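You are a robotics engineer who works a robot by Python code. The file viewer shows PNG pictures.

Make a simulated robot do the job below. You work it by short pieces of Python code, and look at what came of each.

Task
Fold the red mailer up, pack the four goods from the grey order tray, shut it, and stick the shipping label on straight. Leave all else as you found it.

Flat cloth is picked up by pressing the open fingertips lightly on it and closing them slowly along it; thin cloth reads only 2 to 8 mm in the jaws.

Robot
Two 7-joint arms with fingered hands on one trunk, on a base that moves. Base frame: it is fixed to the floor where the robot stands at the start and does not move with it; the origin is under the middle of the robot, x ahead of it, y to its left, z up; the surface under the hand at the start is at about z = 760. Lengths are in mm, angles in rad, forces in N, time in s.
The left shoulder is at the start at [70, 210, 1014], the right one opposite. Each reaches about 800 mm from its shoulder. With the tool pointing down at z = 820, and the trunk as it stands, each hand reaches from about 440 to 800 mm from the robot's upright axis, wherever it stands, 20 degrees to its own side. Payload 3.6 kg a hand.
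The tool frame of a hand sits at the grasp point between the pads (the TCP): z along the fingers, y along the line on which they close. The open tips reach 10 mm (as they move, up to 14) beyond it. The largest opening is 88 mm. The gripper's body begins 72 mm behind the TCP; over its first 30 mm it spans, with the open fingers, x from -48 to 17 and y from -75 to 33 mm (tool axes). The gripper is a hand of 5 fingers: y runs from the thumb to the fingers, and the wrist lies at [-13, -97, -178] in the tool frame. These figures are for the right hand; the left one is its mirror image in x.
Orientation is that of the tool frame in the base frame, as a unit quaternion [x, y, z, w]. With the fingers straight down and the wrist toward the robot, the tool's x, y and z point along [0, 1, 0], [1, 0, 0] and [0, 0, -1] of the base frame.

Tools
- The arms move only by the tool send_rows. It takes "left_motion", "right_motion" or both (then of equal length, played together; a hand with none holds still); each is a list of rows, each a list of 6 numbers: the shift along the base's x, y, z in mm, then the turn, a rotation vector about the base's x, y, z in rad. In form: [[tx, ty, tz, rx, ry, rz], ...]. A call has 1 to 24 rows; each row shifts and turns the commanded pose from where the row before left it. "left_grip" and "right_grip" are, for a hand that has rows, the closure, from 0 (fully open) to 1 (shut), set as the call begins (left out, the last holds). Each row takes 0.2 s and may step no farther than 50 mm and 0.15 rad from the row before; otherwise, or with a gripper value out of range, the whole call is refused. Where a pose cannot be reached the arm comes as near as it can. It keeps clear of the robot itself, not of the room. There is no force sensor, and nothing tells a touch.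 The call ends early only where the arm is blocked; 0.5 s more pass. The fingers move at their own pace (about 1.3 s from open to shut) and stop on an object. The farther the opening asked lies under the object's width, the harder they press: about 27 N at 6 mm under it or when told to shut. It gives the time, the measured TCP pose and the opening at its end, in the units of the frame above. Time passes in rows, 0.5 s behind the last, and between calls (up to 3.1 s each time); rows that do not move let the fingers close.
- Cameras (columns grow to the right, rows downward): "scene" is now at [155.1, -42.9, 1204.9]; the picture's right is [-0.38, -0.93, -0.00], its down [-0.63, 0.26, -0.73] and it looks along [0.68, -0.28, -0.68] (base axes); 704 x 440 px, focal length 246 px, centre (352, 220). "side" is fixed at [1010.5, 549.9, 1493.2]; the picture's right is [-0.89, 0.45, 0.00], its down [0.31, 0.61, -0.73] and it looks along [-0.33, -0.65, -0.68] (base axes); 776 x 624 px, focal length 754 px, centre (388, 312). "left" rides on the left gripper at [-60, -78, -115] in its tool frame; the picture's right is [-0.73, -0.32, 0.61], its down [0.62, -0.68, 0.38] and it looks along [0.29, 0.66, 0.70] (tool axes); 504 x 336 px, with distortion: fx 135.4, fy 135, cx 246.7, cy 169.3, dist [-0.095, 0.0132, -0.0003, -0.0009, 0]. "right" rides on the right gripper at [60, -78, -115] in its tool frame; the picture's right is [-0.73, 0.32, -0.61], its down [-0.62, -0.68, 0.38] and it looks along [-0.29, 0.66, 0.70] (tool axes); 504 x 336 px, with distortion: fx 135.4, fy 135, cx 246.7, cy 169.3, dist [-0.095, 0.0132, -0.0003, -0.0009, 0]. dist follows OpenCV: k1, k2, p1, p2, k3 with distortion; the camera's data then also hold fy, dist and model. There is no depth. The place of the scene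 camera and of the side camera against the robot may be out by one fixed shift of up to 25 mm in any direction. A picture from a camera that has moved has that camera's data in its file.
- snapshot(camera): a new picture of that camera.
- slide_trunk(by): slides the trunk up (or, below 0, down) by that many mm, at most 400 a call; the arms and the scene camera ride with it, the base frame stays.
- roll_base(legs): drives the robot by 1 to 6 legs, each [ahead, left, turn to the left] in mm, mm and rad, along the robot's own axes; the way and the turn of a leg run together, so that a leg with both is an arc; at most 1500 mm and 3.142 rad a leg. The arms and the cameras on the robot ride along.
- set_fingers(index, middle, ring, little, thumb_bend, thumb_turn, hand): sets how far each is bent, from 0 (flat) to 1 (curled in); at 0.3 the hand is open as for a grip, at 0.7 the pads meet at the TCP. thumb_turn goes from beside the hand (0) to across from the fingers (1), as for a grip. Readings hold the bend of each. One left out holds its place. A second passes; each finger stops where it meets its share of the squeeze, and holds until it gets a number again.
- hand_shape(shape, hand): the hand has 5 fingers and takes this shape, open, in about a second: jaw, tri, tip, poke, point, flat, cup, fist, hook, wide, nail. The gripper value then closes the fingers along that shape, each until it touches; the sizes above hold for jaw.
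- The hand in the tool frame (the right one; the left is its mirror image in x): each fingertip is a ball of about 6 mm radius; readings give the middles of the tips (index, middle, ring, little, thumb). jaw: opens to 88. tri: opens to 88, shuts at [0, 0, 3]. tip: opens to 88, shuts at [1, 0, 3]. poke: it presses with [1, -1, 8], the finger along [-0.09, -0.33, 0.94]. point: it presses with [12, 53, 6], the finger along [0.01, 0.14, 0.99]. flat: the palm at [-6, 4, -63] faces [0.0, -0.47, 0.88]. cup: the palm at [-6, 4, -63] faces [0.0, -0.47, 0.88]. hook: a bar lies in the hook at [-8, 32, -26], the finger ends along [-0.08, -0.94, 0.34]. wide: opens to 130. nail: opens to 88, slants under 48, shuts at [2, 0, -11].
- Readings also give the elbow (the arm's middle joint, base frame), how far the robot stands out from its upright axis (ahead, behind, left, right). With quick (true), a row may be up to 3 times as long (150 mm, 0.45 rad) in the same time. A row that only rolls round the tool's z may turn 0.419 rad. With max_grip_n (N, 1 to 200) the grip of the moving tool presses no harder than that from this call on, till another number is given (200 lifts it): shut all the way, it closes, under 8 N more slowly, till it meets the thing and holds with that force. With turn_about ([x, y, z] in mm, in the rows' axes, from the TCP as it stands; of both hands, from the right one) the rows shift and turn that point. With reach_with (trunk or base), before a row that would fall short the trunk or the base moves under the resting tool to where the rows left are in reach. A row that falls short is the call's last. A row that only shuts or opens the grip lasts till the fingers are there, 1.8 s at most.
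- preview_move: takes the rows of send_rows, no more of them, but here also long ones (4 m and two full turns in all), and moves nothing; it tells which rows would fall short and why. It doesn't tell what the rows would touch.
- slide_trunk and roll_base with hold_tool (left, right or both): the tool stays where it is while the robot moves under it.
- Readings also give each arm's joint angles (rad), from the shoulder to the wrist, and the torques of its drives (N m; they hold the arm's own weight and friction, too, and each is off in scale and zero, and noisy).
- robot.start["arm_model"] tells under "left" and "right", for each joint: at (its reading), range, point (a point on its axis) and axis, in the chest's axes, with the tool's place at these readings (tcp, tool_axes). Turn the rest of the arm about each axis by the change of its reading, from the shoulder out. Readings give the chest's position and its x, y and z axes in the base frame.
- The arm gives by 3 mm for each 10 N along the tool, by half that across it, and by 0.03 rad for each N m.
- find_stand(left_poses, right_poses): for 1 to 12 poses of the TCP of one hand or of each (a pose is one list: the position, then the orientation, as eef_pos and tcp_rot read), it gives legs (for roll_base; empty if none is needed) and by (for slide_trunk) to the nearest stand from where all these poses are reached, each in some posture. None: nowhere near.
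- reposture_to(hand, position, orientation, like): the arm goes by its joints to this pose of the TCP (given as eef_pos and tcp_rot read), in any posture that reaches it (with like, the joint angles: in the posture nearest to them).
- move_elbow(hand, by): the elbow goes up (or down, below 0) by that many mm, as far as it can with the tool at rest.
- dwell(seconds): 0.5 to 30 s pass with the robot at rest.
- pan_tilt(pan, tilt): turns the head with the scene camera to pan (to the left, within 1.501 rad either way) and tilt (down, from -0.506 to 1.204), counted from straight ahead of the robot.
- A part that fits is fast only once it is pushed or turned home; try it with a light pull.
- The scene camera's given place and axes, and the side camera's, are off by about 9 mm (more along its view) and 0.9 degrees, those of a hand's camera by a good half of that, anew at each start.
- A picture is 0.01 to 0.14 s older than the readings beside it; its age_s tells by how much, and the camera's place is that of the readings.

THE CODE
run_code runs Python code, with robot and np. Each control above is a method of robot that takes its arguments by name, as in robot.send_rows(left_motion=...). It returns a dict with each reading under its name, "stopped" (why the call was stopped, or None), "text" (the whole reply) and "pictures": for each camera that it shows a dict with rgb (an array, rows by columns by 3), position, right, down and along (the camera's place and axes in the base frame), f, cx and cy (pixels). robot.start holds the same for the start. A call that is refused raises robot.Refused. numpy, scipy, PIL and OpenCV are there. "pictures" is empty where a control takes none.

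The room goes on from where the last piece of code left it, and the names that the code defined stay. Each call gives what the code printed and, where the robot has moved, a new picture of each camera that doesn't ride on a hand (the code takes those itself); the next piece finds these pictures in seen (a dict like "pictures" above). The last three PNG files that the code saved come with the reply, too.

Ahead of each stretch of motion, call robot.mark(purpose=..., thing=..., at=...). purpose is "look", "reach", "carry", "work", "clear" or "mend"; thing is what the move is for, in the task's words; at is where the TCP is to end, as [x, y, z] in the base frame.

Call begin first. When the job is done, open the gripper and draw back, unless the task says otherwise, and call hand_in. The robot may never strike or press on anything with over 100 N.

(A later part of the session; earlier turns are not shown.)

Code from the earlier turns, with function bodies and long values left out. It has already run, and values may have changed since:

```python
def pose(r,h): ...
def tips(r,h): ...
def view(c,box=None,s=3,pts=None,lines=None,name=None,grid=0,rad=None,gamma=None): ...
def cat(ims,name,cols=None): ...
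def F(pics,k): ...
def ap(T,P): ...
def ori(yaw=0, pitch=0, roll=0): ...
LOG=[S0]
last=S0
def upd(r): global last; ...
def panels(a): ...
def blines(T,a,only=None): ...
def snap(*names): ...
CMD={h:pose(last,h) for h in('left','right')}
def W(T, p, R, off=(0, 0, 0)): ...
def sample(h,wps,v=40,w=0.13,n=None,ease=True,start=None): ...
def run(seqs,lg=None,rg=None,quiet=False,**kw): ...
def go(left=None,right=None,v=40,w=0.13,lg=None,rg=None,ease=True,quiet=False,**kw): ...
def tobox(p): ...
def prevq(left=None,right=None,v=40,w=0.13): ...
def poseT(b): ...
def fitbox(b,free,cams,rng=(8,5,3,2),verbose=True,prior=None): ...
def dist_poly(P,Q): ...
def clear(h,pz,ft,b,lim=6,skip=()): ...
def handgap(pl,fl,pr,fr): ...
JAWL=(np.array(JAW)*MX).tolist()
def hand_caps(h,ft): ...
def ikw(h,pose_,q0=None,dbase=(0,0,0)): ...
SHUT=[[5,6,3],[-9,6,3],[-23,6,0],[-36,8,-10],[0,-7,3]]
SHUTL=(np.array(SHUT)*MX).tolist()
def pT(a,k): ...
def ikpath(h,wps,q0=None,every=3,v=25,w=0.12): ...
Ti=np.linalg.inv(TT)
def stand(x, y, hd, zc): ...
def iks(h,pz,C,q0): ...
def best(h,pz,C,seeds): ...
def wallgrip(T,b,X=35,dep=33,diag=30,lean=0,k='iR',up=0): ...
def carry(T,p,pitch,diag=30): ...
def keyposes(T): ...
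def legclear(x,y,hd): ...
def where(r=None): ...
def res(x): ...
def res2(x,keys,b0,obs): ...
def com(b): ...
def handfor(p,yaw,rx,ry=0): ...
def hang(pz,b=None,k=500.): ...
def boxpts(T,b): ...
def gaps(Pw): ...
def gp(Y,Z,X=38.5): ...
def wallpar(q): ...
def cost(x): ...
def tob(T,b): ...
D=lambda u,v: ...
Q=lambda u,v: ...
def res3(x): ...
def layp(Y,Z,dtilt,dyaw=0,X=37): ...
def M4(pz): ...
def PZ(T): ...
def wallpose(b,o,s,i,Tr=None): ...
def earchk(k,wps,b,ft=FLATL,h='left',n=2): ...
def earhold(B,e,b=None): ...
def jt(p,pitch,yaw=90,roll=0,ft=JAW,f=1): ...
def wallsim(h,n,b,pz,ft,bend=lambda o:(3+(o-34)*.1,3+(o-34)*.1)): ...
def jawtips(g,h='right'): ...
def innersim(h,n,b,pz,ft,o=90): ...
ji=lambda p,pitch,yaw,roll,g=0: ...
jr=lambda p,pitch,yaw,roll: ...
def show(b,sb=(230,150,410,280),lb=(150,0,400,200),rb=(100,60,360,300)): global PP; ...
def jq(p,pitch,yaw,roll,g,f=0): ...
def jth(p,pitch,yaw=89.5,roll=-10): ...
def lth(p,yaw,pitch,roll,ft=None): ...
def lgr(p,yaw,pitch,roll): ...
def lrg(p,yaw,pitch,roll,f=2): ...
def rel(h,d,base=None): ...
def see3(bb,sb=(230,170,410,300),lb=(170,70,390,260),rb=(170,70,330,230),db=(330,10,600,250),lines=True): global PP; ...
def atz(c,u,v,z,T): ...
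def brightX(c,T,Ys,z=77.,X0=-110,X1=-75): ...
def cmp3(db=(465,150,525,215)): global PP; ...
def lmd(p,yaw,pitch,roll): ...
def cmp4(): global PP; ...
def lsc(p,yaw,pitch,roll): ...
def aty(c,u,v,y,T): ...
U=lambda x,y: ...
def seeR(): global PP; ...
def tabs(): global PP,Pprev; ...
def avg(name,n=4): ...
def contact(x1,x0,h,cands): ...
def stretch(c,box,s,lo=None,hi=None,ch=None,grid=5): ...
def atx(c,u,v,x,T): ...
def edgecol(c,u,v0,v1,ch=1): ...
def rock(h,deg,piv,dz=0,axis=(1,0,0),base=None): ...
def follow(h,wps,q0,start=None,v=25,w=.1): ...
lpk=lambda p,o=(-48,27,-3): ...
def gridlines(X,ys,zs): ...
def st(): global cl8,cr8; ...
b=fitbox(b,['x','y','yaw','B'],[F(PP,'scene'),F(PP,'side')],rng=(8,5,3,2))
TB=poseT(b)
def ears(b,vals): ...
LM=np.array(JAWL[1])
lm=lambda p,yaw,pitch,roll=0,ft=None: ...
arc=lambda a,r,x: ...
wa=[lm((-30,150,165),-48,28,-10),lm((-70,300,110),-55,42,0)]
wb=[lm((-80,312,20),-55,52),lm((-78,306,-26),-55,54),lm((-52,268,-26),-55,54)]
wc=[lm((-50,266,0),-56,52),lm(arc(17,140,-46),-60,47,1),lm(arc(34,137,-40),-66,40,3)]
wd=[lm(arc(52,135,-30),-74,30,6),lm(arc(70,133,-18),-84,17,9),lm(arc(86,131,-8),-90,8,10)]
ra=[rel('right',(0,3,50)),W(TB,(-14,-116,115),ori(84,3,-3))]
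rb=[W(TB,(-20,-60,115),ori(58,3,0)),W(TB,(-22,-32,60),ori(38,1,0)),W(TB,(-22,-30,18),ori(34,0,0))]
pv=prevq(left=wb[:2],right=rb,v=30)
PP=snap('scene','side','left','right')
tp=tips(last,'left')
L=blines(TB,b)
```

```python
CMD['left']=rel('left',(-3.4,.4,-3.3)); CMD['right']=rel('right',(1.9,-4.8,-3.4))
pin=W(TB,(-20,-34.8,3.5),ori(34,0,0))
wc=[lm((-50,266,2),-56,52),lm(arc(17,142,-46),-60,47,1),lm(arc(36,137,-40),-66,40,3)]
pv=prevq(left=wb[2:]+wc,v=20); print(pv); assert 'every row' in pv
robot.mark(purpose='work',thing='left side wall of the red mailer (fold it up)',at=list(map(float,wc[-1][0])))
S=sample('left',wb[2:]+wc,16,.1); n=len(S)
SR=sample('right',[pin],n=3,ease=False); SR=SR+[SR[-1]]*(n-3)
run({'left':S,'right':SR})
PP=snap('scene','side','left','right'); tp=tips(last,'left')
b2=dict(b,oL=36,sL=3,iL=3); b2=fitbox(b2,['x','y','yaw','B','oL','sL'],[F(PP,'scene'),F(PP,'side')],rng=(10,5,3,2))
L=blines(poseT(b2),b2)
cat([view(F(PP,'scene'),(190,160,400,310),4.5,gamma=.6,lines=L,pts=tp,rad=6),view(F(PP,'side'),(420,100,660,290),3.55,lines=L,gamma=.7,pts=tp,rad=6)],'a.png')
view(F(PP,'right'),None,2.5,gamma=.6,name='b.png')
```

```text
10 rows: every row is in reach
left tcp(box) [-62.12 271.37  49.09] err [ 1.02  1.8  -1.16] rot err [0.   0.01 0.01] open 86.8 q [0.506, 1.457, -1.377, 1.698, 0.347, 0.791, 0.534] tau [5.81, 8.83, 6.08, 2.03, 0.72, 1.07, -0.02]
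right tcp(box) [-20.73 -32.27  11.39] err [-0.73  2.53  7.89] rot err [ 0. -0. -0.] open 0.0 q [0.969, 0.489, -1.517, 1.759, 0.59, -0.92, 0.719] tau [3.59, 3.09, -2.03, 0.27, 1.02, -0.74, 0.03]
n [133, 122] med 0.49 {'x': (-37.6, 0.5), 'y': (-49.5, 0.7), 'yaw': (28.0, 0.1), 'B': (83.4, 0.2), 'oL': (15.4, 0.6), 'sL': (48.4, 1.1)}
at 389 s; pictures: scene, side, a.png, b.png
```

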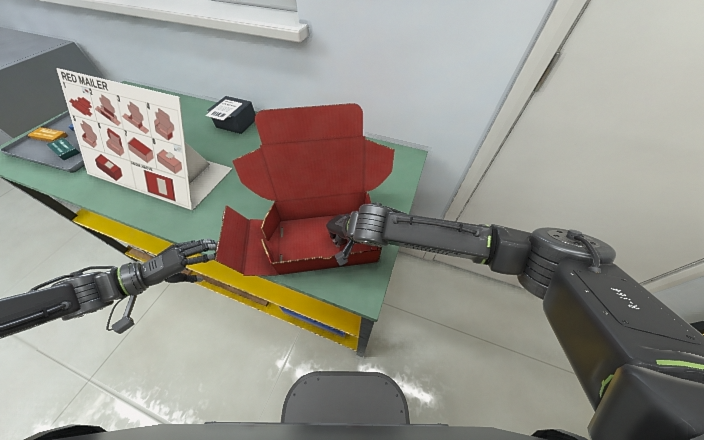

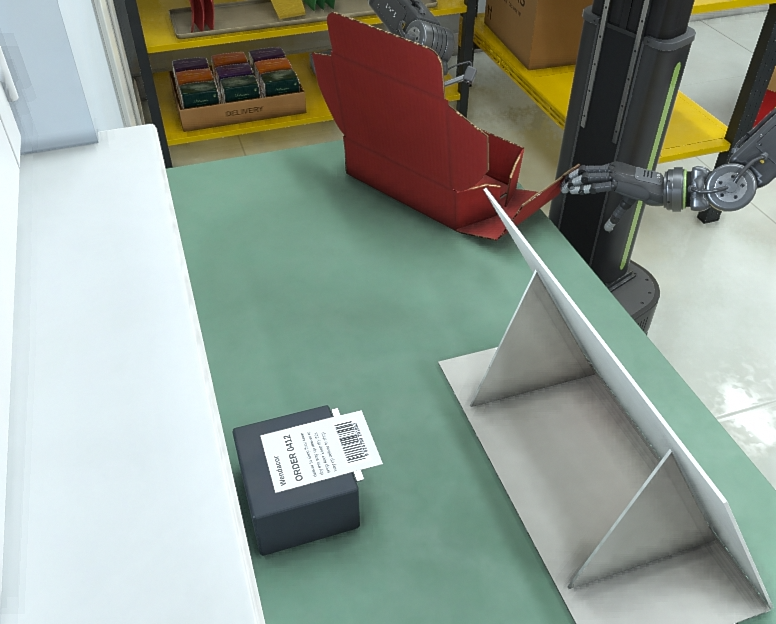

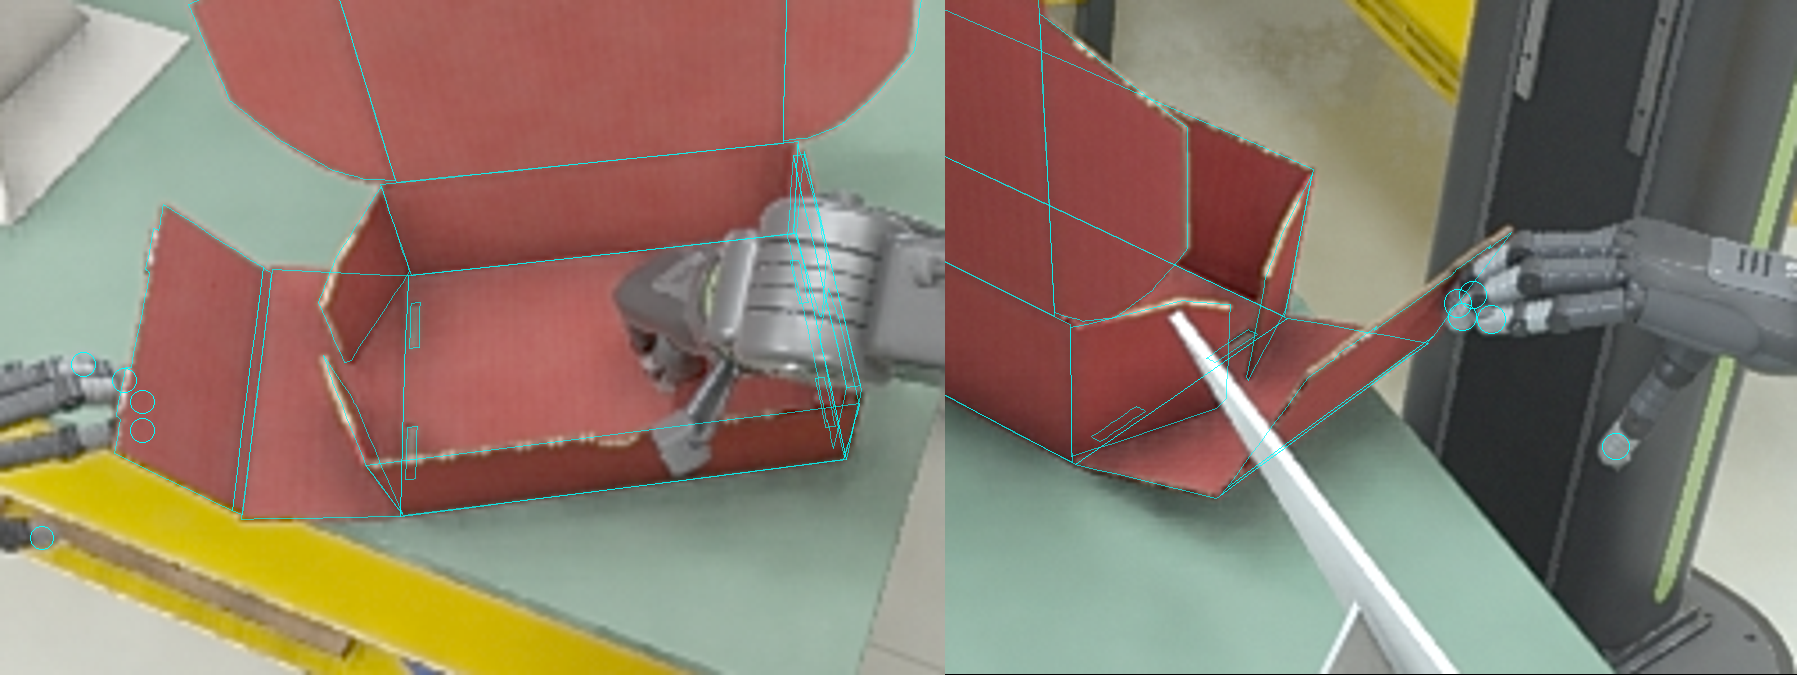

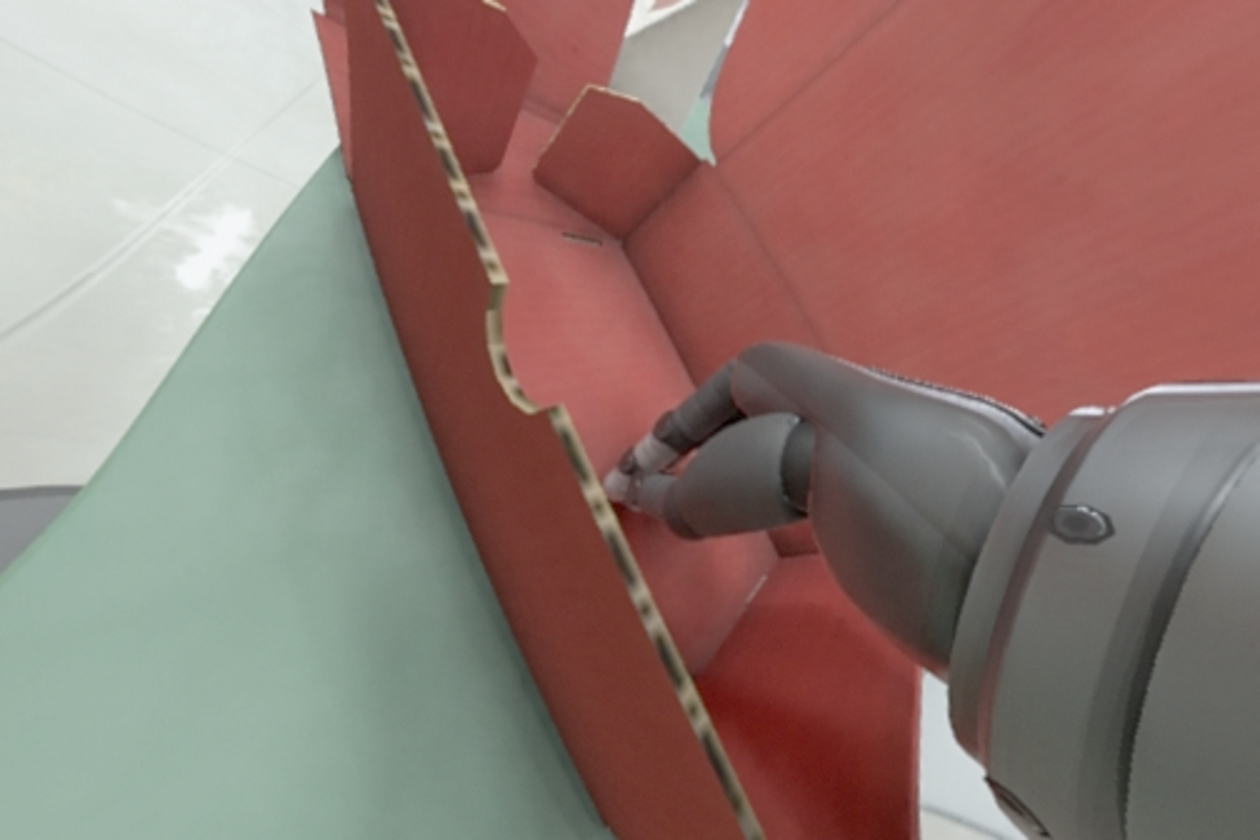

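```python
b.update(x=b2['x'],y=b2['y'],yaw=b2['yaw'],B=83.4); TB=poseT(b)
b3=dict(b,oL=5,sL=12,iL=10)
P_=lambda p,o: W(TB,np.array(p,float),ori(*o))
w1=[P_((-72,318,58),(-66,40,3)),P_((-55,295,92),(-74,34,4)),P_((-16,200,62),(-90,25,5)),P_((-15,175,34),(-90,25,5))]
w2=[P_((-19,120,26),(-90,25,5)),P_((-22,67,24),(-90,25,5))]
w3=[P_((-5,63,24),(-90,25,5))]
pr=pose(last,'right')
for pz in sample('left',w1,25,.13,ease=False): print(np.round(tobox(pz[0])),clear('left',pz,SHUTL,b3,lim=10))
def earang(pz,ft,k,bb):
    N,P,Rr=hand_caps('left',ft); Pb=tobox(pz[0]+P@pz[1].T)
    for a in np.arange(175,55,-1.):
        d=dist_poly(Pb,panels(dict(bb,**{k:a}))[k])-Rr-1.3
        if d.min()<0: return a+1,str(N[d.argmin()])
for pz in sample('left',w2+w3,12,.13,ease=False,start=w1[-1]): print(np.round(tobox(pz[0])),earang(pz,SHUTL,'eFL',b3),earang(pz,SHUTL,'eBL',b3),clear('left',pz,SHUTL,b3,lim=10,skip=('eFL','eBL')),handgap(pz,SHUTL,pr,SHUT))
print(prevq(left=w1+w2+w3))
```

```text
[-67. 293.  54.] iL:index 6
[-72. 316.  58.] 
[-64. 307.  75.] 
[-55. 294.  92.] 
[-46. 273.  85.] 
[-37. 251.  78.] 
[-28. 230.  72.] 
[-20. 209.  65.] 
[-16. 191.  52.] 
[-15. 175.  34.] eFL:middle -4 | eBL:ring 4
[-16. 164.  32.] (np.float64(83.0), 'middle') (np.float64(74.0), 'ring')  middle-index 139
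[-17. 152.  31.] (np.float64(92.0), 'middle') (np.float64(86.0), 'ring')  middle-index 128
[-17. 141.  29.] (np.float64(100.0), 'middle') (np.float64(94.0), 'ring')  middle-index 116
[-18. 130.  27.] (np.float64(110.0), 'index') (np.float64(100.0), 'ring')  middle-index 105
[-19. 118.  26.] (np.float64(121.0), 'index') (np.float64(105.0), 'little')  middle-index 94
[-20. 107.  26.] (np.float64(130.0), 'index') (np.float64(113.0), 'little')  middle-index 82
[-20.  95.  25.] (np.float64(137.0), 'index') (np.float64(120.0), 'little')  middle-index 71
[-21.  84.  25.] (np.float64(143.0), 'index') (np.float64(125.0), 'little')  middle-index 60
[-22.  72.  24.] (np.float64(146.0), 'index') None  middle-index 48
[-16.  66.  24.] (np.float64(142.0), 'index') None  middle-index 41
[-5. 63. 24.] (np.float64(128.0), 'palm') (np.float64(142.0), 'little')  middle-index 39
11 rows: every row is in reach
at 389 s; pictures: scene, side
```

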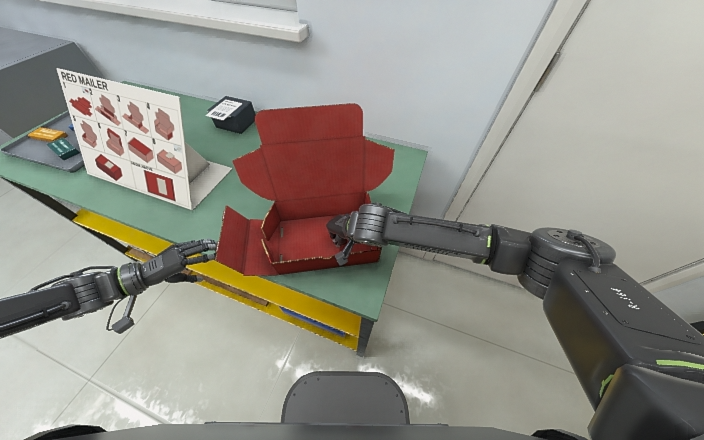

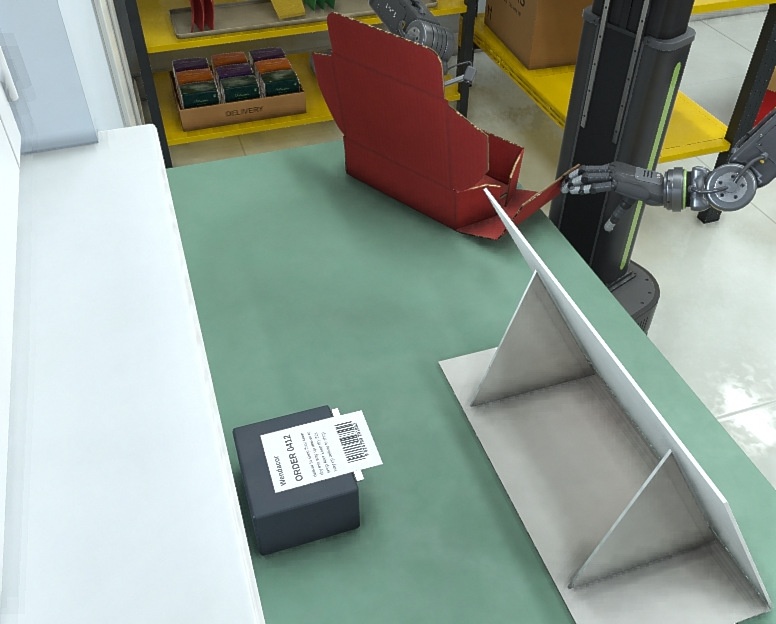

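```python
O=(-90,25,5)
w1=[P_((-72,318,58),(-66,40,3)),P_((-55,295,92),(-74,34,4)),P_((-14,215,66),O),P_((-12,186,36),O)]
w2=[P_((-10,120,26),O),P_((-7,85,24),O),P_((-3,68,24),O)]
w3=[P_((-20,70,24),O)]
for pz in sample('left',w1,25,.13,ease=False)[-4:]: print(np.round(tobox(pz[0])),clear('left',pz,SHUTL,b3,lim=10))
for pz in sample('left',w2+w3,10,.13,ease=False,start=w1[-1]): print(np.round(tobox(pz[0])),earang(pz,SHUTL,'eFL',b3),earang(pz,SHUTL,'eBL',b3),clear('left',pz,SHUTL,b3,lim=10,skip=('eFL','eBL')),handgap(pz,SHUTL,pr,SHUT))
print(prevq(left=w1+w2+w3))
```

```text
[-26. 238.  74.] 
[-16. 219.  67.] 
[-13. 202.  52.] 
[-12. 186.  36.] eFL:middle 6 | eBL:ring 8
[-12. 176.  35.] (np.float64(71.0), 'middle') (np.float64(59.0), 'little')  middle-index 152
[-11. 167.  33.] (np.float64(80.0), 'middle') (np.float64(77.0), 'ring')  middle-index 142
[-11. 157.  32.] (np.float64(88.0), 'middle') (np.float64(85.0), 'ring')  middle-index 132
[-11. 147.  30.] (np.float64(95.0), 'middle') (np.float64(92.0), 'ring')  middle-index 123
[-11. 138.  29.] (np.float64(101.0), 'middle') (np.float64(99.0), 'ring')  middle-index 113
[-10. 128.  27.] (np.float64(109.0), 'index') (np.float64(106.0), 'ring')  middle-index 103
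[-10. 119.  26.] (np.float64(117.0), 'index') (np.float64(113.0), 'ring')  middle-index 93
[ -9. 109.  25.] (np.float64(123.0), 'index') (np.float64(118.0), 'ring')  middle-index 84
[-8. 99. 25.] (np.float64(129.0), 'index') (np.float64(123.0), 'ring')  middle-index 74
[-7. 89. 24.] (np.float64(131.0), 'index') (np.float64(129.0), 'little')  middle-index 64
[-6. 80. 24.] (np.float64(131.0), 'index') (np.float64(136.0), 'little')  middle-index 55
[-4. 70. 24.] (np.float64(128.0), 'index') (np.float64(142.0), 'little')  middle-index 46
[-10.  69.  24.] (np.float64(137.0), 'index') (np.float64(137.0), 'little')  middle-index 44
[-20.  70.  24.] (np.float64(145.0), 'index') None  middle-index 46
11 rows: every row is in reach
at 389 s; pictures: scene, side
```

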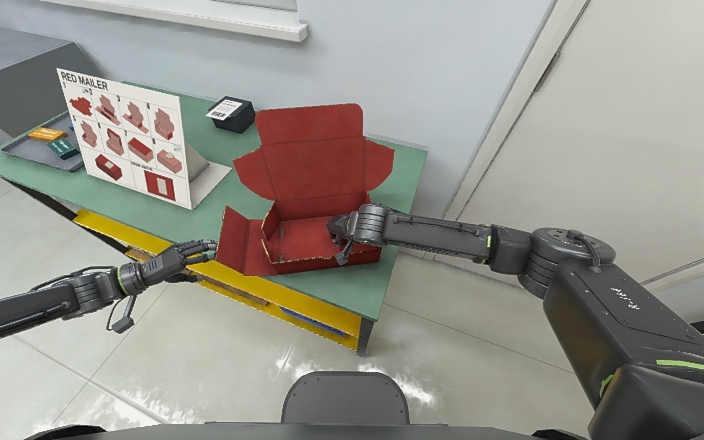

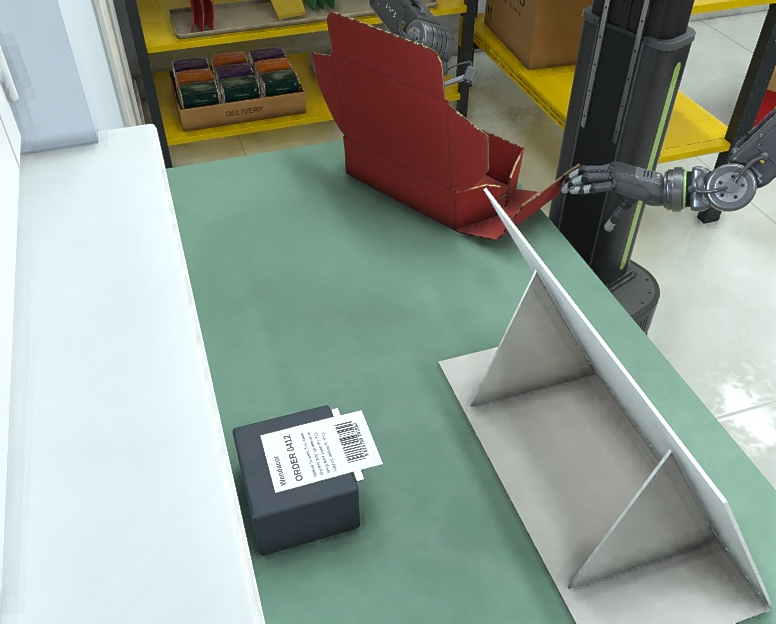

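```python
robot.mark(purpose='mend',thing='left ears of the red mailer (fold them farther in)',at=list(map(float,w2[-1][0])))
go(left=w1[:1],v=20,ease=False,quiet=True)
go(left=w1[1:],v=24,lg=1.0,ease=False)
PP=snap('scene','side'); b3=fitbox(b3,['oL','sL'],[F(PP,'scene'),F(PP,'side')],rng=(10,5,3,2)); print(last['left_fingertips'])
if b3['oL']+b3['sL']<45:
    go(left=w2[:2],v=14,ease=False)
def seeL(bb=None):
    global PP
    PP=snap('scene','side','left','right'); tp=tips(last,'left'); L=blines(TB,bb) if bb else None
    cat([view(F(PP,'scene'),(200,160,380,300),5,gamma=.6,pts=tp,rad=6,lines=L),view(F(PP,'side'),(420,90,640,290),3.5,gamma=.7,pts=tp,rad=6,lines=L)],'a.png')
    cat([view(F(PP,'right'),(130,0,350,180),4,gamma=.6,pts=tp,rad=6,lines=L),view(F(PP,'left'),(140,90,380,290),3.6,gamma=.6,pts=tp,rad=6,lines=L)],'b.png')
seeL(dict(b3,eFL=131,eBL=132))
```

```text
left tcp(box) [-11.27 186.67  37.49] err [0.73 0.67 1.49] rot err [0.01 0.   0.01] open 42.1 q [0.794, 1.148, -1.323, 1.559, -0.578, 0.815, 1.274] tau [9.35, 6.03, 6.37, 1.95, 0.56, -0.02, 0.02]
n [117, 108] med 0.56 {'oL': (-0.1, 0.9), 'sL': (5.9, 2.2)}
[[-5.5, 23.6, 4.0], [9.0, 20.6, 3.3], [23.8, 18.3, -0.3], [34.3, 24.6, -9.7], [-0.3, -31.9, 2.9]]
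left tcp(box) [-5.09 85.13 24.69] err [1.91 0.13 0.69] rot err [0.01 0.   0.01] open 0.0 q [0.885, 0.949, -1.443, 1.585, -0.693, 0.602, 1.435] tau [10.35, 2.91, 6.66, 2.78, 0.65, -0.07, -0.08]
at 396 s; pictures: scene, side, a.png, b.png
```

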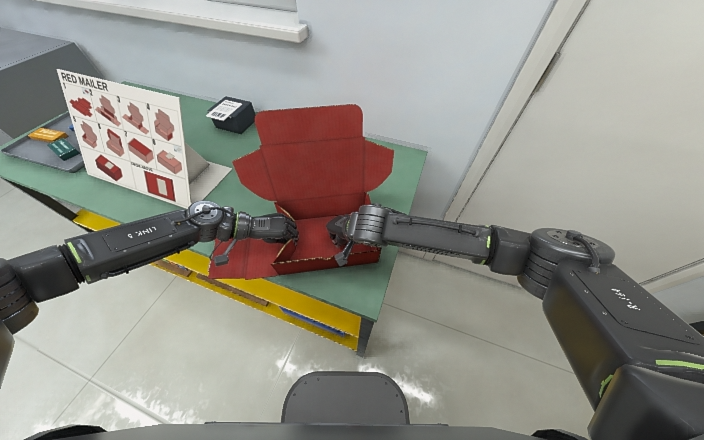

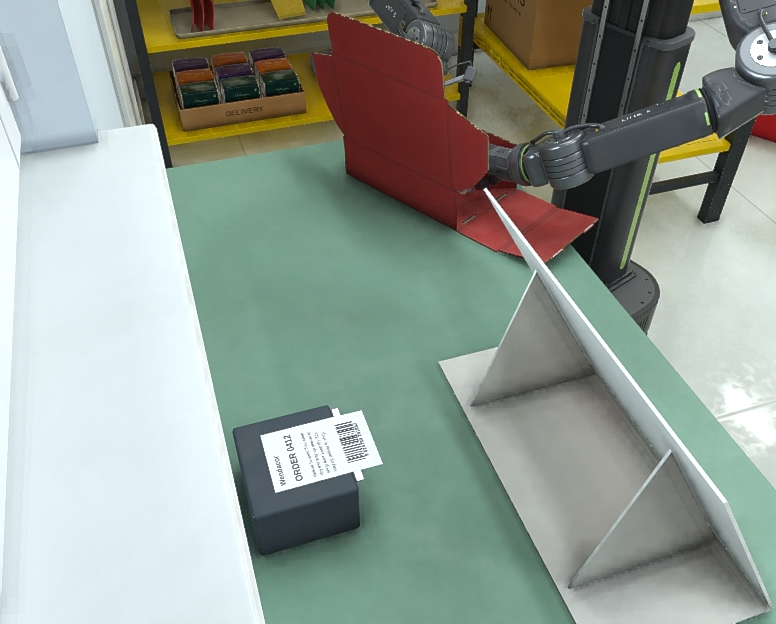

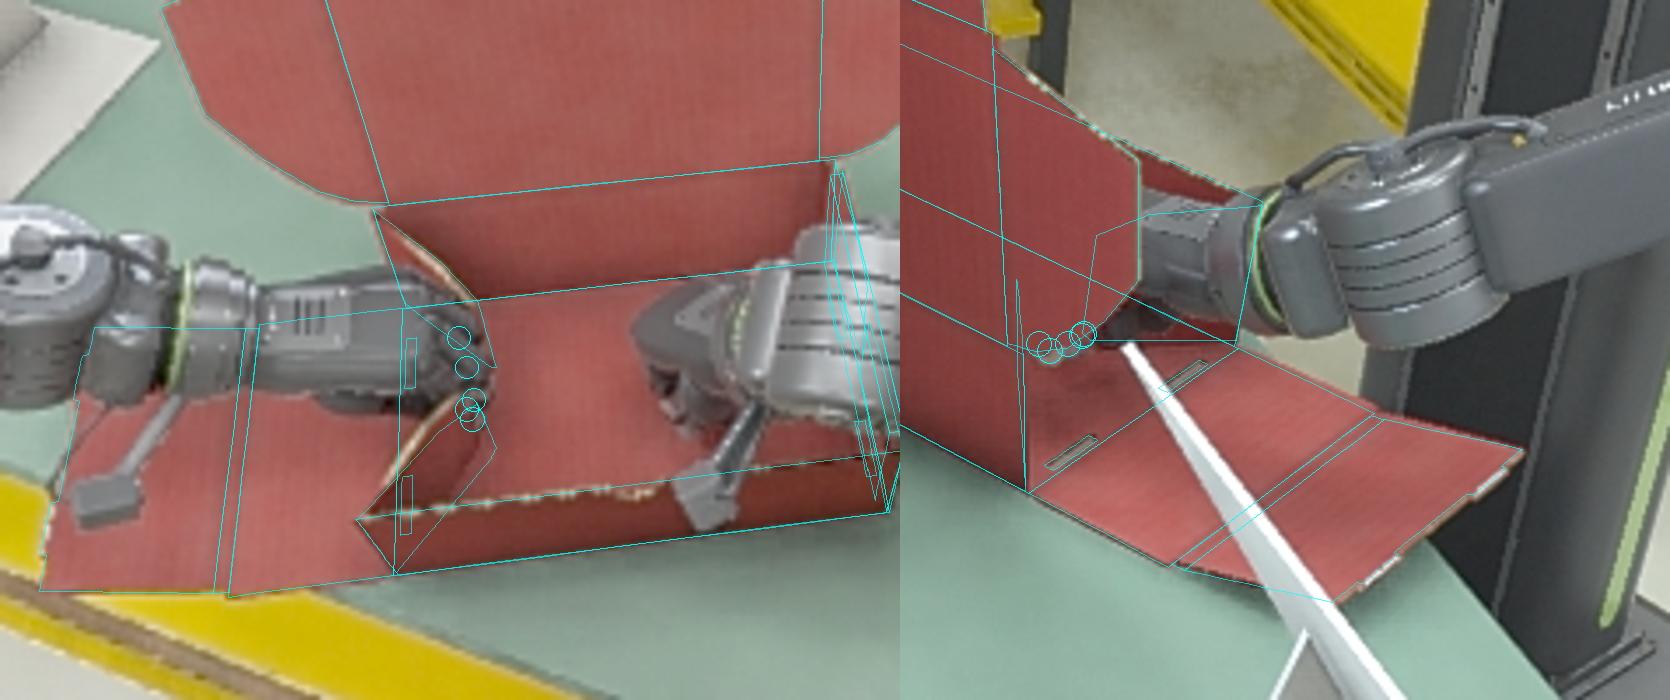

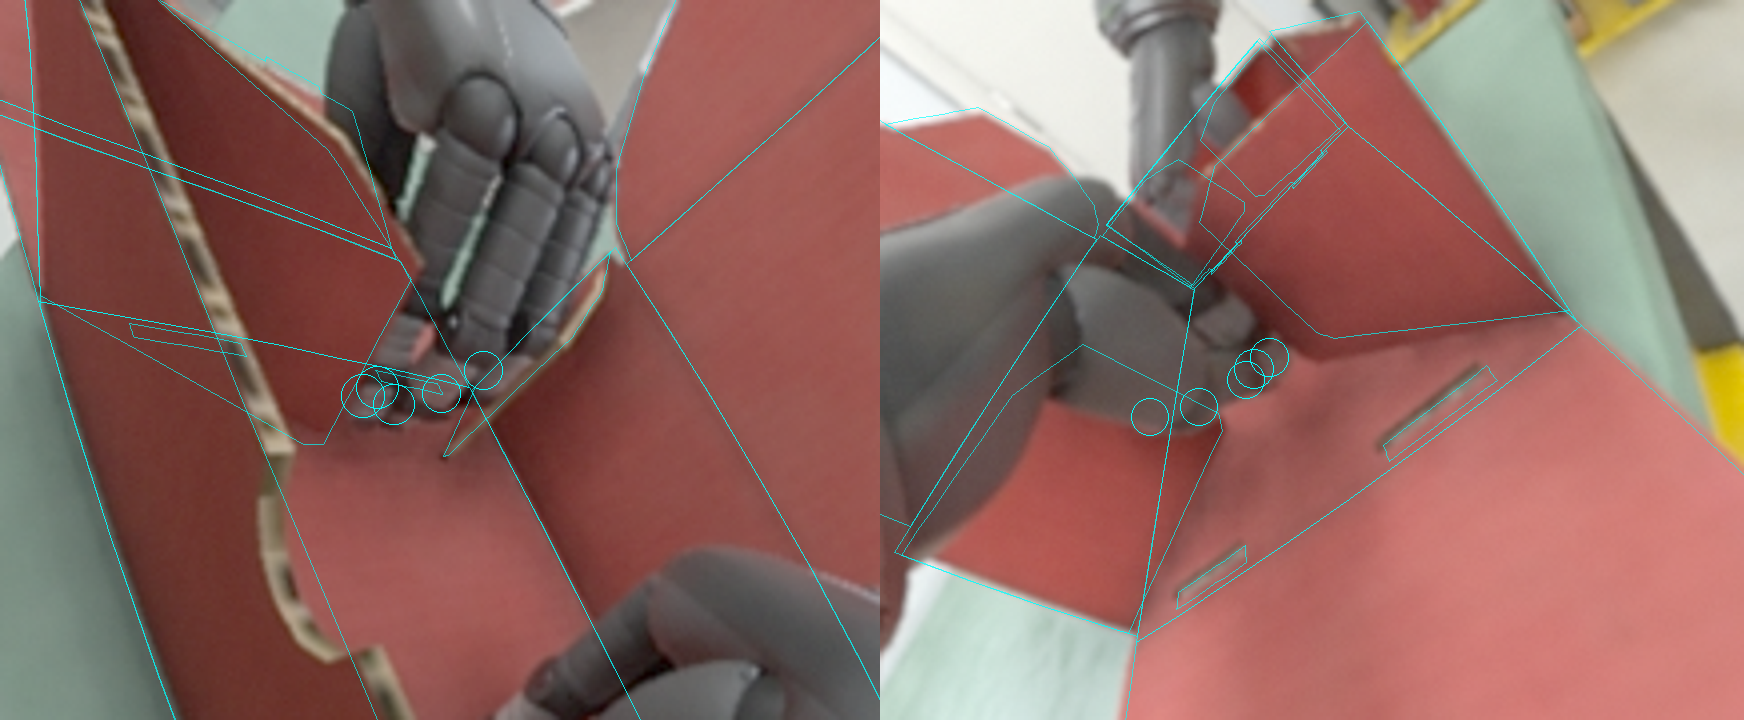

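```python
go(left=[P_((-3,68,24),O)],v=9,ease=False)
seeL(dict(b3,eFL=125,eBL=142))
```

```text
left tcp(box) [-1.36 68.65 24.69] err [1.64 0.65 0.69] rot err [0.01 0.   0.01] open 0.0 q [0.906, 0.909, -1.463, 1.574, -0.714, 0.579, 1.468] tau [11.69, 2.79, 6.69, 2.55, 0.57, -0.14, -0.05]
at 397 s; pictures: scene, side, a.png, b.png
```

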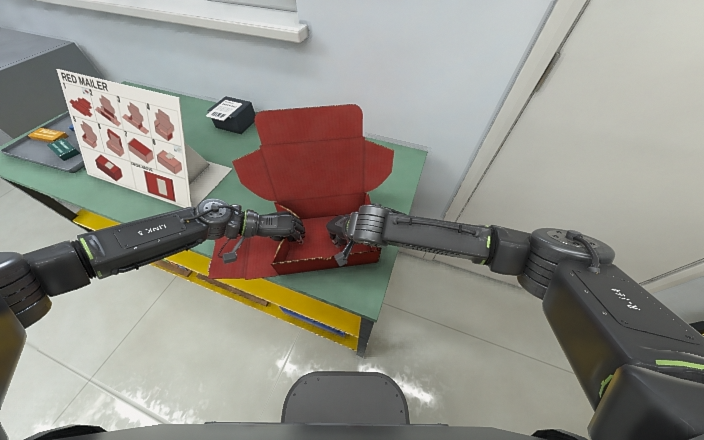

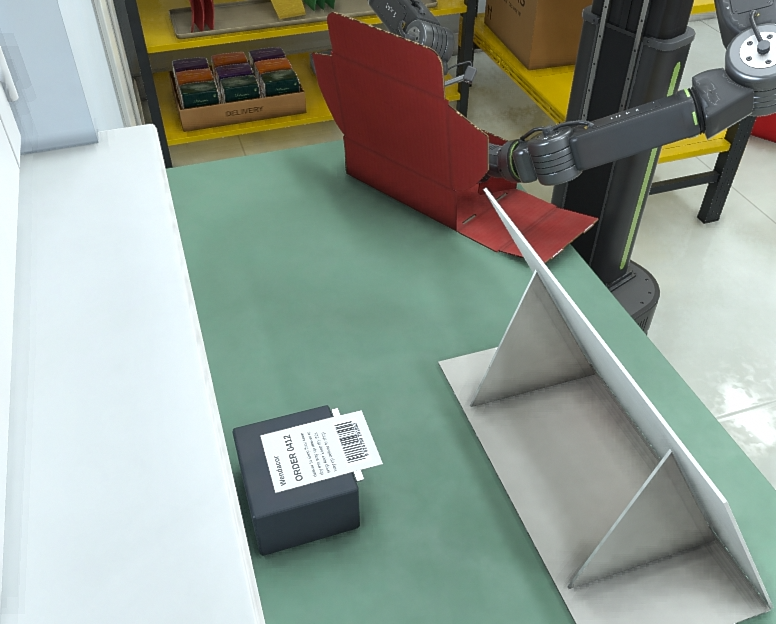

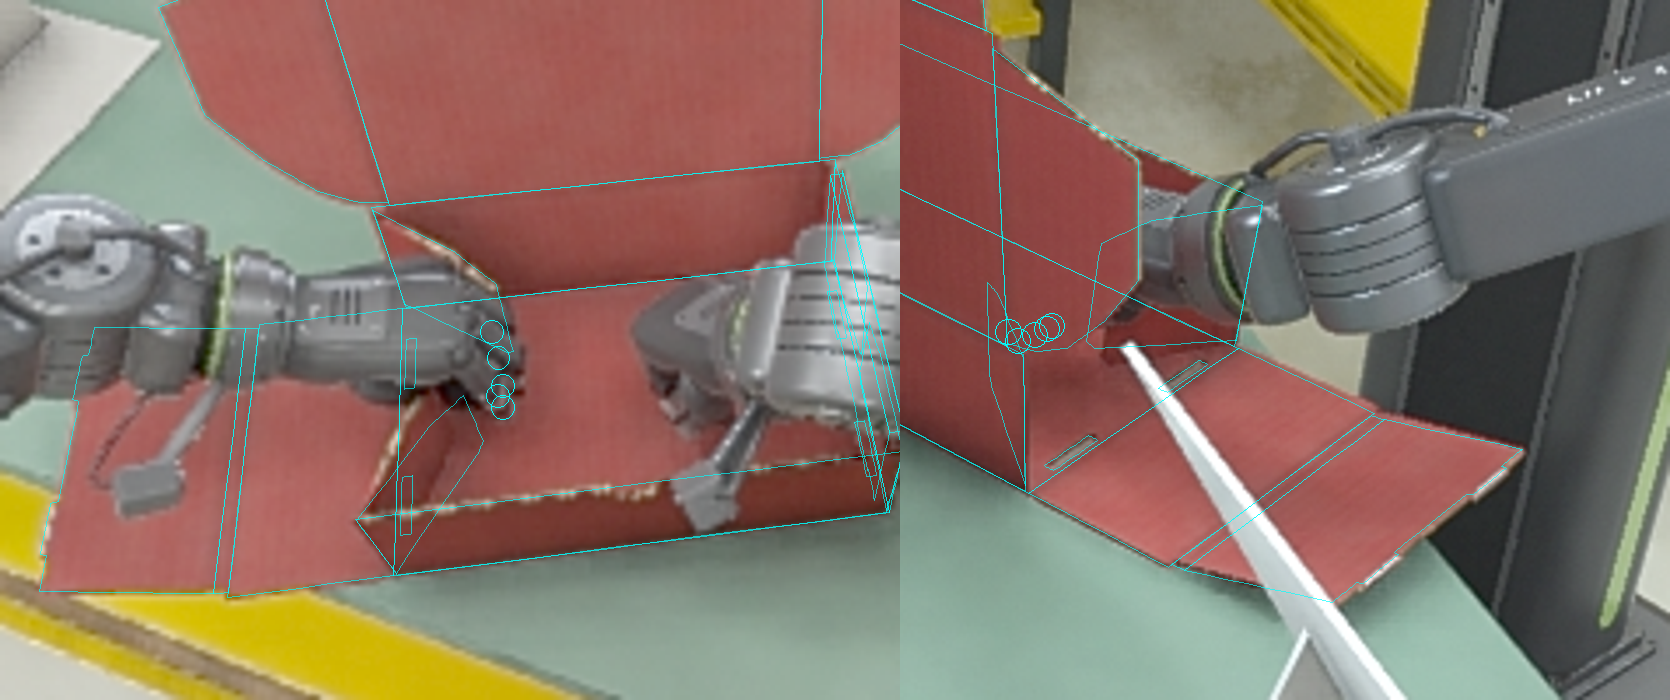

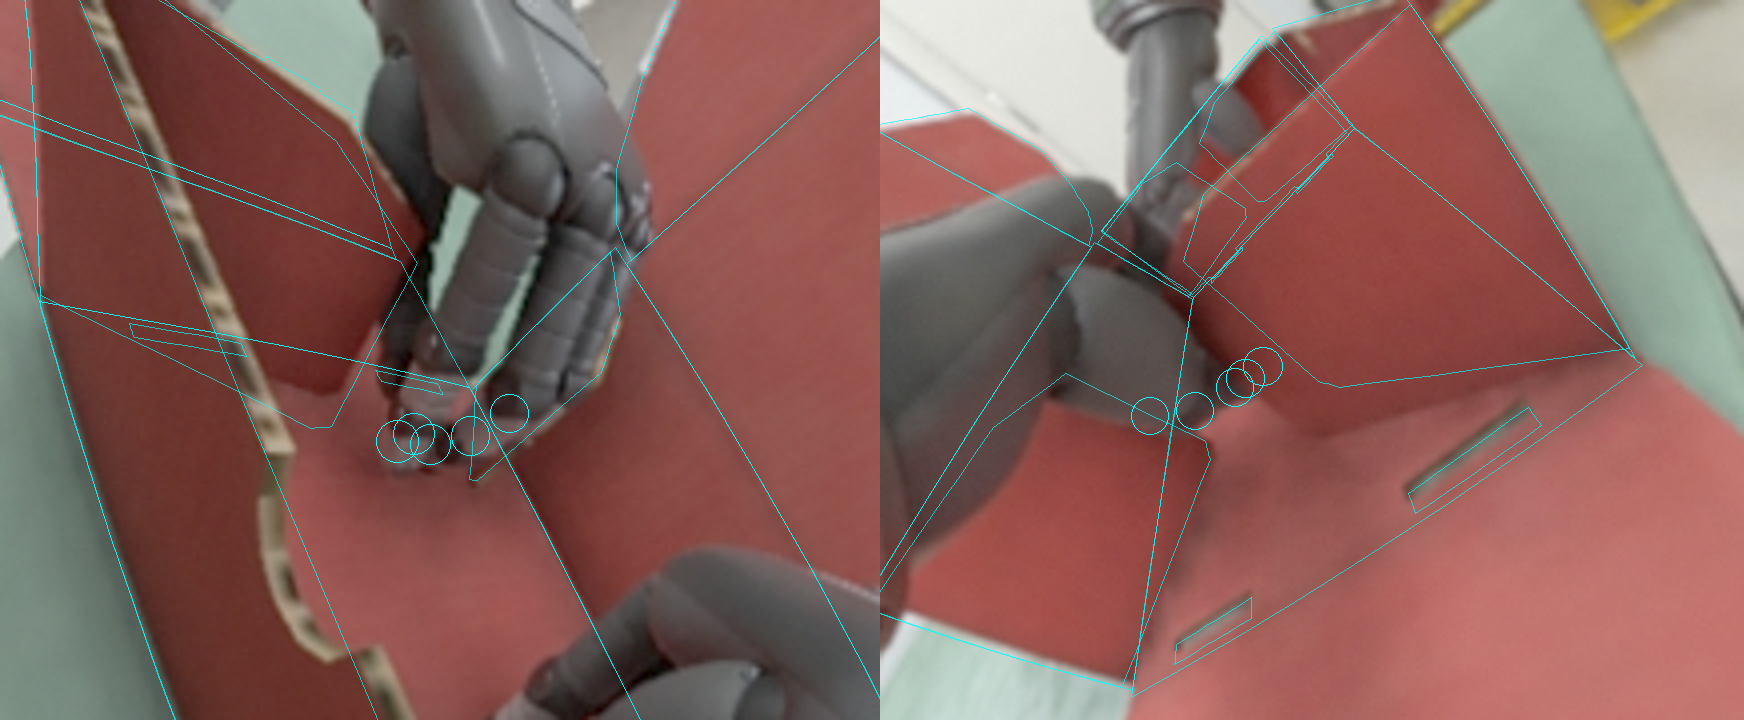

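```python
wl=[P_((0,74,60),O),P_((-2,95,96),O),P_((-18,165,96),O),P_((-24,184,55),O)]
go(left=wl,v=26)
seeL(dict(b3,eFL=70,eBL=85))
```

```text
left tcp(box) [-23.66 185.52  55.59] err [0.34 1.52 0.59] rot err [ 0.01 -0.    0.01] open 0.0 q [0.853, 1.21, -1.391, 1.653, -0.552, 0.773, 1.286] tau [9.42, 6.17, 6.28, 1.94, 0.54, -0.01, -0.01]
at 400 s; pictures: scene, side, a.png, b.png
```

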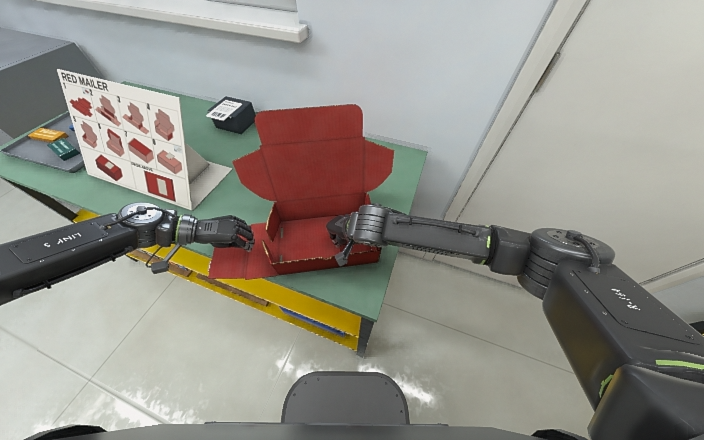

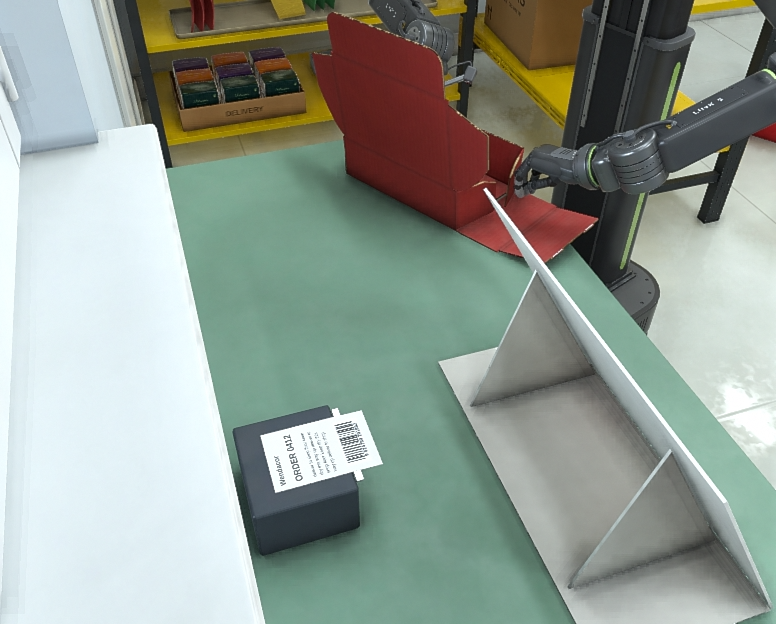

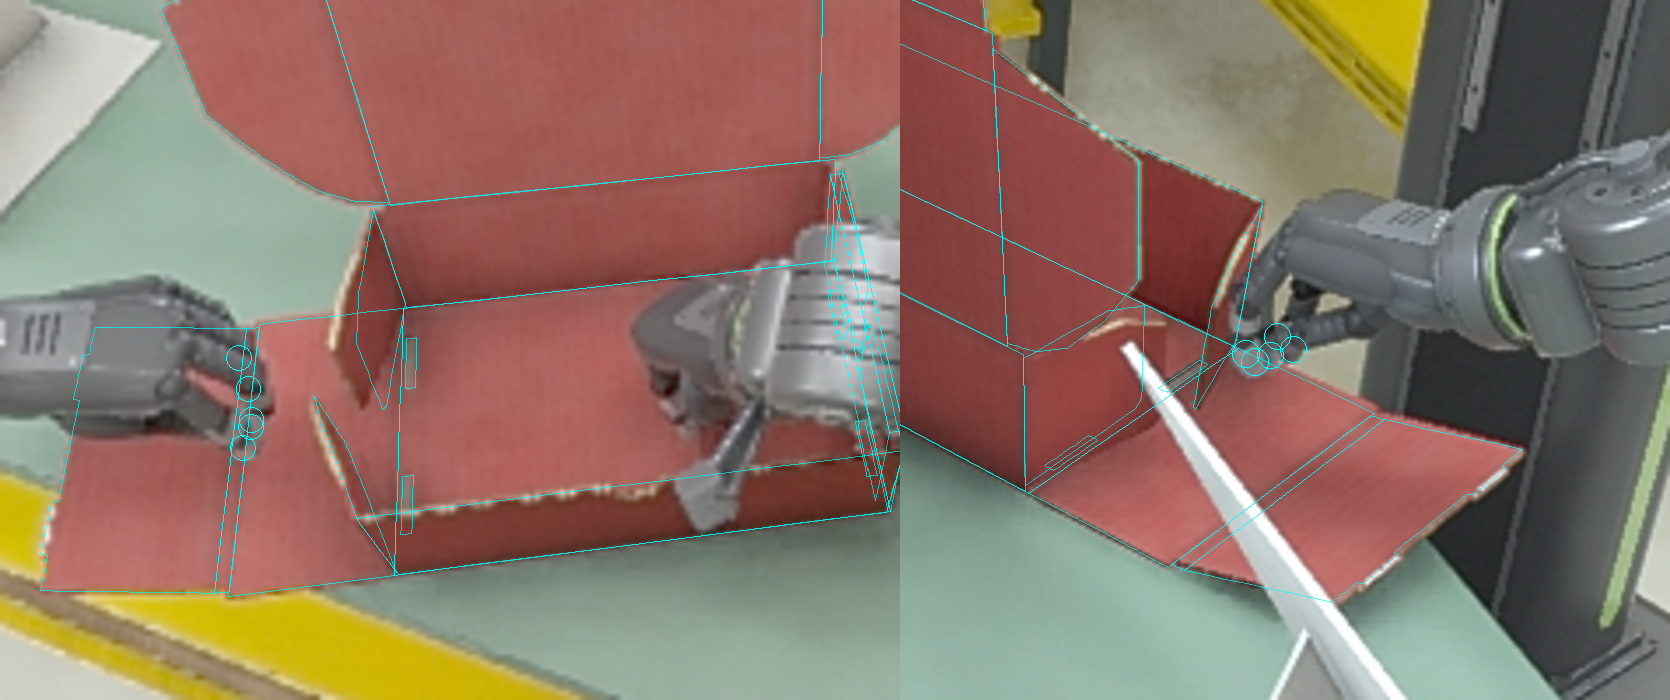

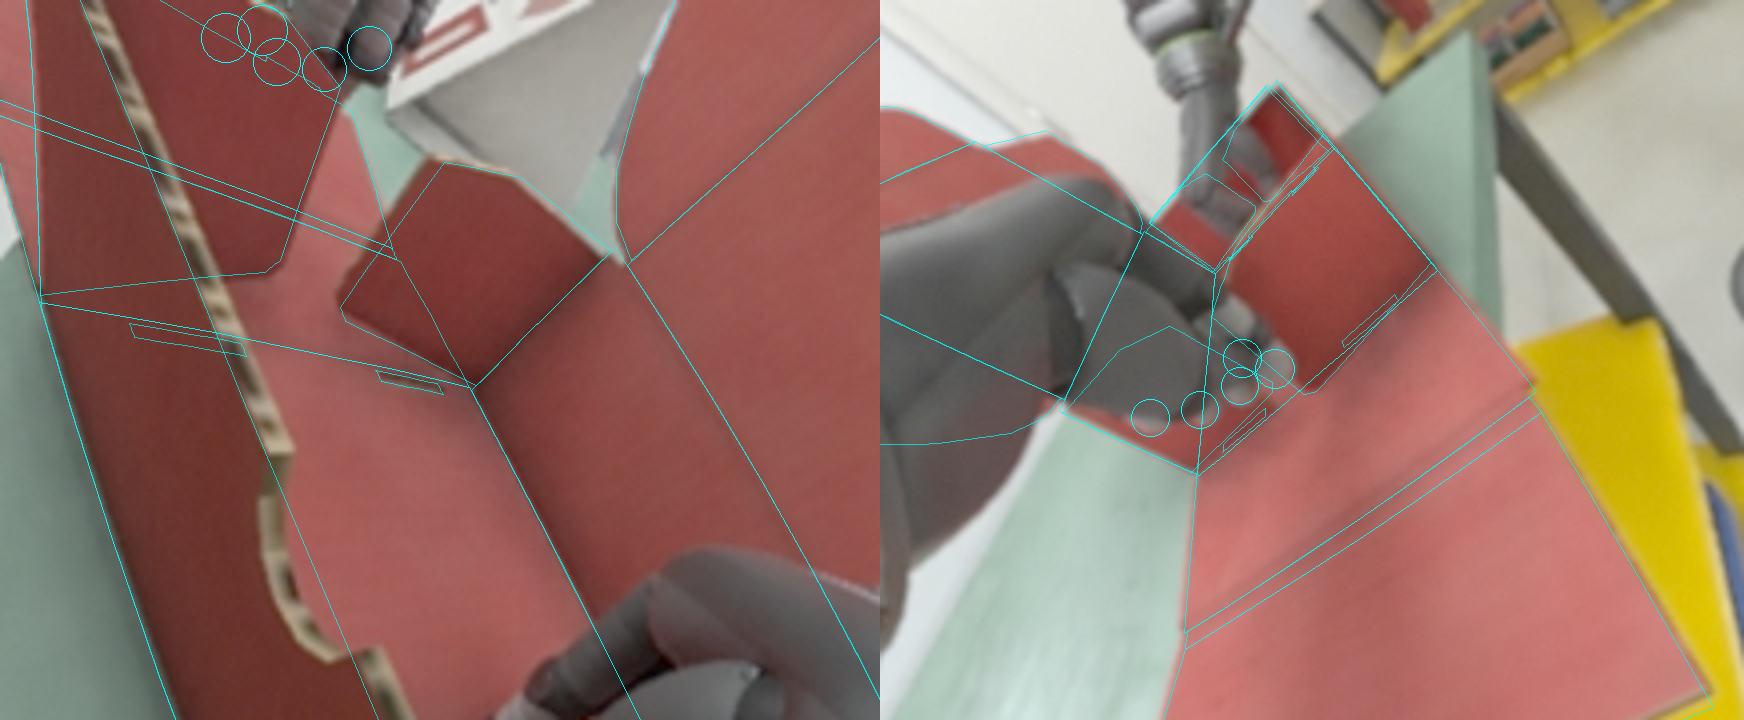

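```python
b3.update(eFL=71,eBL=74)
for O2,x0 in [((-12,0,-15),-2),((-5,0,-18),-1),((-12,0,-15),-6)]:
    print(O2,x0,np.round(tobox(P_((x0,100,42),O2)[0]+np.array(JAWL)@P_((x0,100,42),O2)[1].T)).tolist())
    for y in (170,160,150,120,90,80,70,62,55):
        pz=P_((x0,y,42),O2); print(y,earang(pz,JAWL,'eFL',b3),earang(pz,JAWL,'eBL',b3),clear('left',pz,JAWL,b3,lim=10,skip=('eFL','eBL')),handgap(pz,JAWL,pr,SHUT))
    print(ikw('left',pz,np.array([.5,1,-1.1,2,.2,-1,1.7]))[:4])
```

```text
(-12, 0, -15) -2 [[45.0, 85.0, 41.0], [49.0, 97.0, 37.0], [52.0, 111.0, 36.0], [53.0, 128.0, 48.0], [-51.0, 110.0, 41.0]]
170 None (np.float64(62.0), 'index')  index-index 156
160 None (np.float64(73.0), 'index')  index-index 146
150 None (np.float64(85.0), 'index')  index-index 137
120 (np.float64(92.0), 'thumb') (np.float64(125.0), 'index')  index-index 108
90 (np.float64(136.0), 'thumb') (np.float64(147.0), 'index')  index-index 81
80 (np.float64(145.0), 'thumb') (np.float64(152.0), 'index')  index-index 72
70 (np.float64(151.0), 'thumb') (np.float64(155.0), 'index')  index-index 64
62 (np.float64(155.0), 'thumb') (np.float64(156.0), 'middle')  index-index 58
55 (np.float64(157.0), 'thumb') (np.float64(158.0), 'middle')  index-index 52
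(array([ 0.8 ,  0.83, -1.3 ,  2.01,  0.46, -1.01,  1.33]), np.float64(9.845568954283847e-14), np.float64(2.1234199105790946e-16), np.float64(0.39936113487669256))
(-5, 0, -18) -1 [[47.0, 90.0, 42.0], [49.0, 103.0, 36.0], [51.0, 117.0, 35.0], [50.0, 135.0, 46.0], [-51.0, 104.0, 41.0]]
170 None None  cam-cam 158
160 None (np.float64(65.0), 'index')  cam-cam 149
150 (np.float64(59.0), 'thumb') (np.float64(77.0), 'index')  cam-cam 139
120 (np.float64(103.0), 'thumb') (np.float64(120.0), 'index')  cam-cam 111
90 (np.float64(141.0), 'thumb') (np.float64(146.0), 'index')  cam-cam 85
80 (np.float64(149.0), 'thumb') (np.float64(151.0), 'index')  cam-cam 76
70 (np.float64(154.0), 'thumb') (np.float64(155.0), 'index')  cam-cam 68
62 (np.float64(157.0), 'thumb') (np.float64(157.0), 'index')  cam-cam 62
55 (np.float64(159.0), 'thumb') (np.float64(157.0), 'middle')  cam-cam 56
(array([ 0.75,  0.82, -1.26,  2.03,  0.38, -1.06,  1.46]), np.float64(2.4158453015843406e-13), np.float64(3.3882946162558444e-16), np.float64(0.35821798048084963))
(-12, 0, -15) -6 [[41.0, 85.0, 41.0], [45.0, 97.0, 37.0], [48.0, 111.0, 36.0], [49.0, 128.0, 48.0], [-55.0, 110.0, 41.0]]
170 None (np.float64(64.0), 'index')  index-index 155
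160 None (np.float64(74.0), 'index')  index-index 145
150 None (np.float64(86.0), 'index')  index-index 135
120 (np.float64(93.0), 'thumb') (np.float64(122.0), 'index')  index-index 107
90 (np.float64(141.0), 'thumb') (np.float64(144.0), 'index')  index-index 79
80 (np.float64(149.0), 'thumb') (np.float64(149.0), 'index')  index-index 70
70 (np.float64(155.0), 'thumb') (np.float64(152.0), 'index')  index-index 62
62 (np.float64(158.0), 'thumb') (np.float64(154.0), 'middle')  index-index 55
55 (np.float64(160.0), 'thumb') (np.float64(155.0), 'middle')  index-index 50
(array([ 0.79,  0.84, -1.3 ,  2.02,  0.45, -1.02,  1.34]), np.float64(3.460569263860953e-13), np.float64(1.6011299664281618e-16), np.float64(0.39295488802172907))
at 400 s; pictures: none, as the robot has not moved
```

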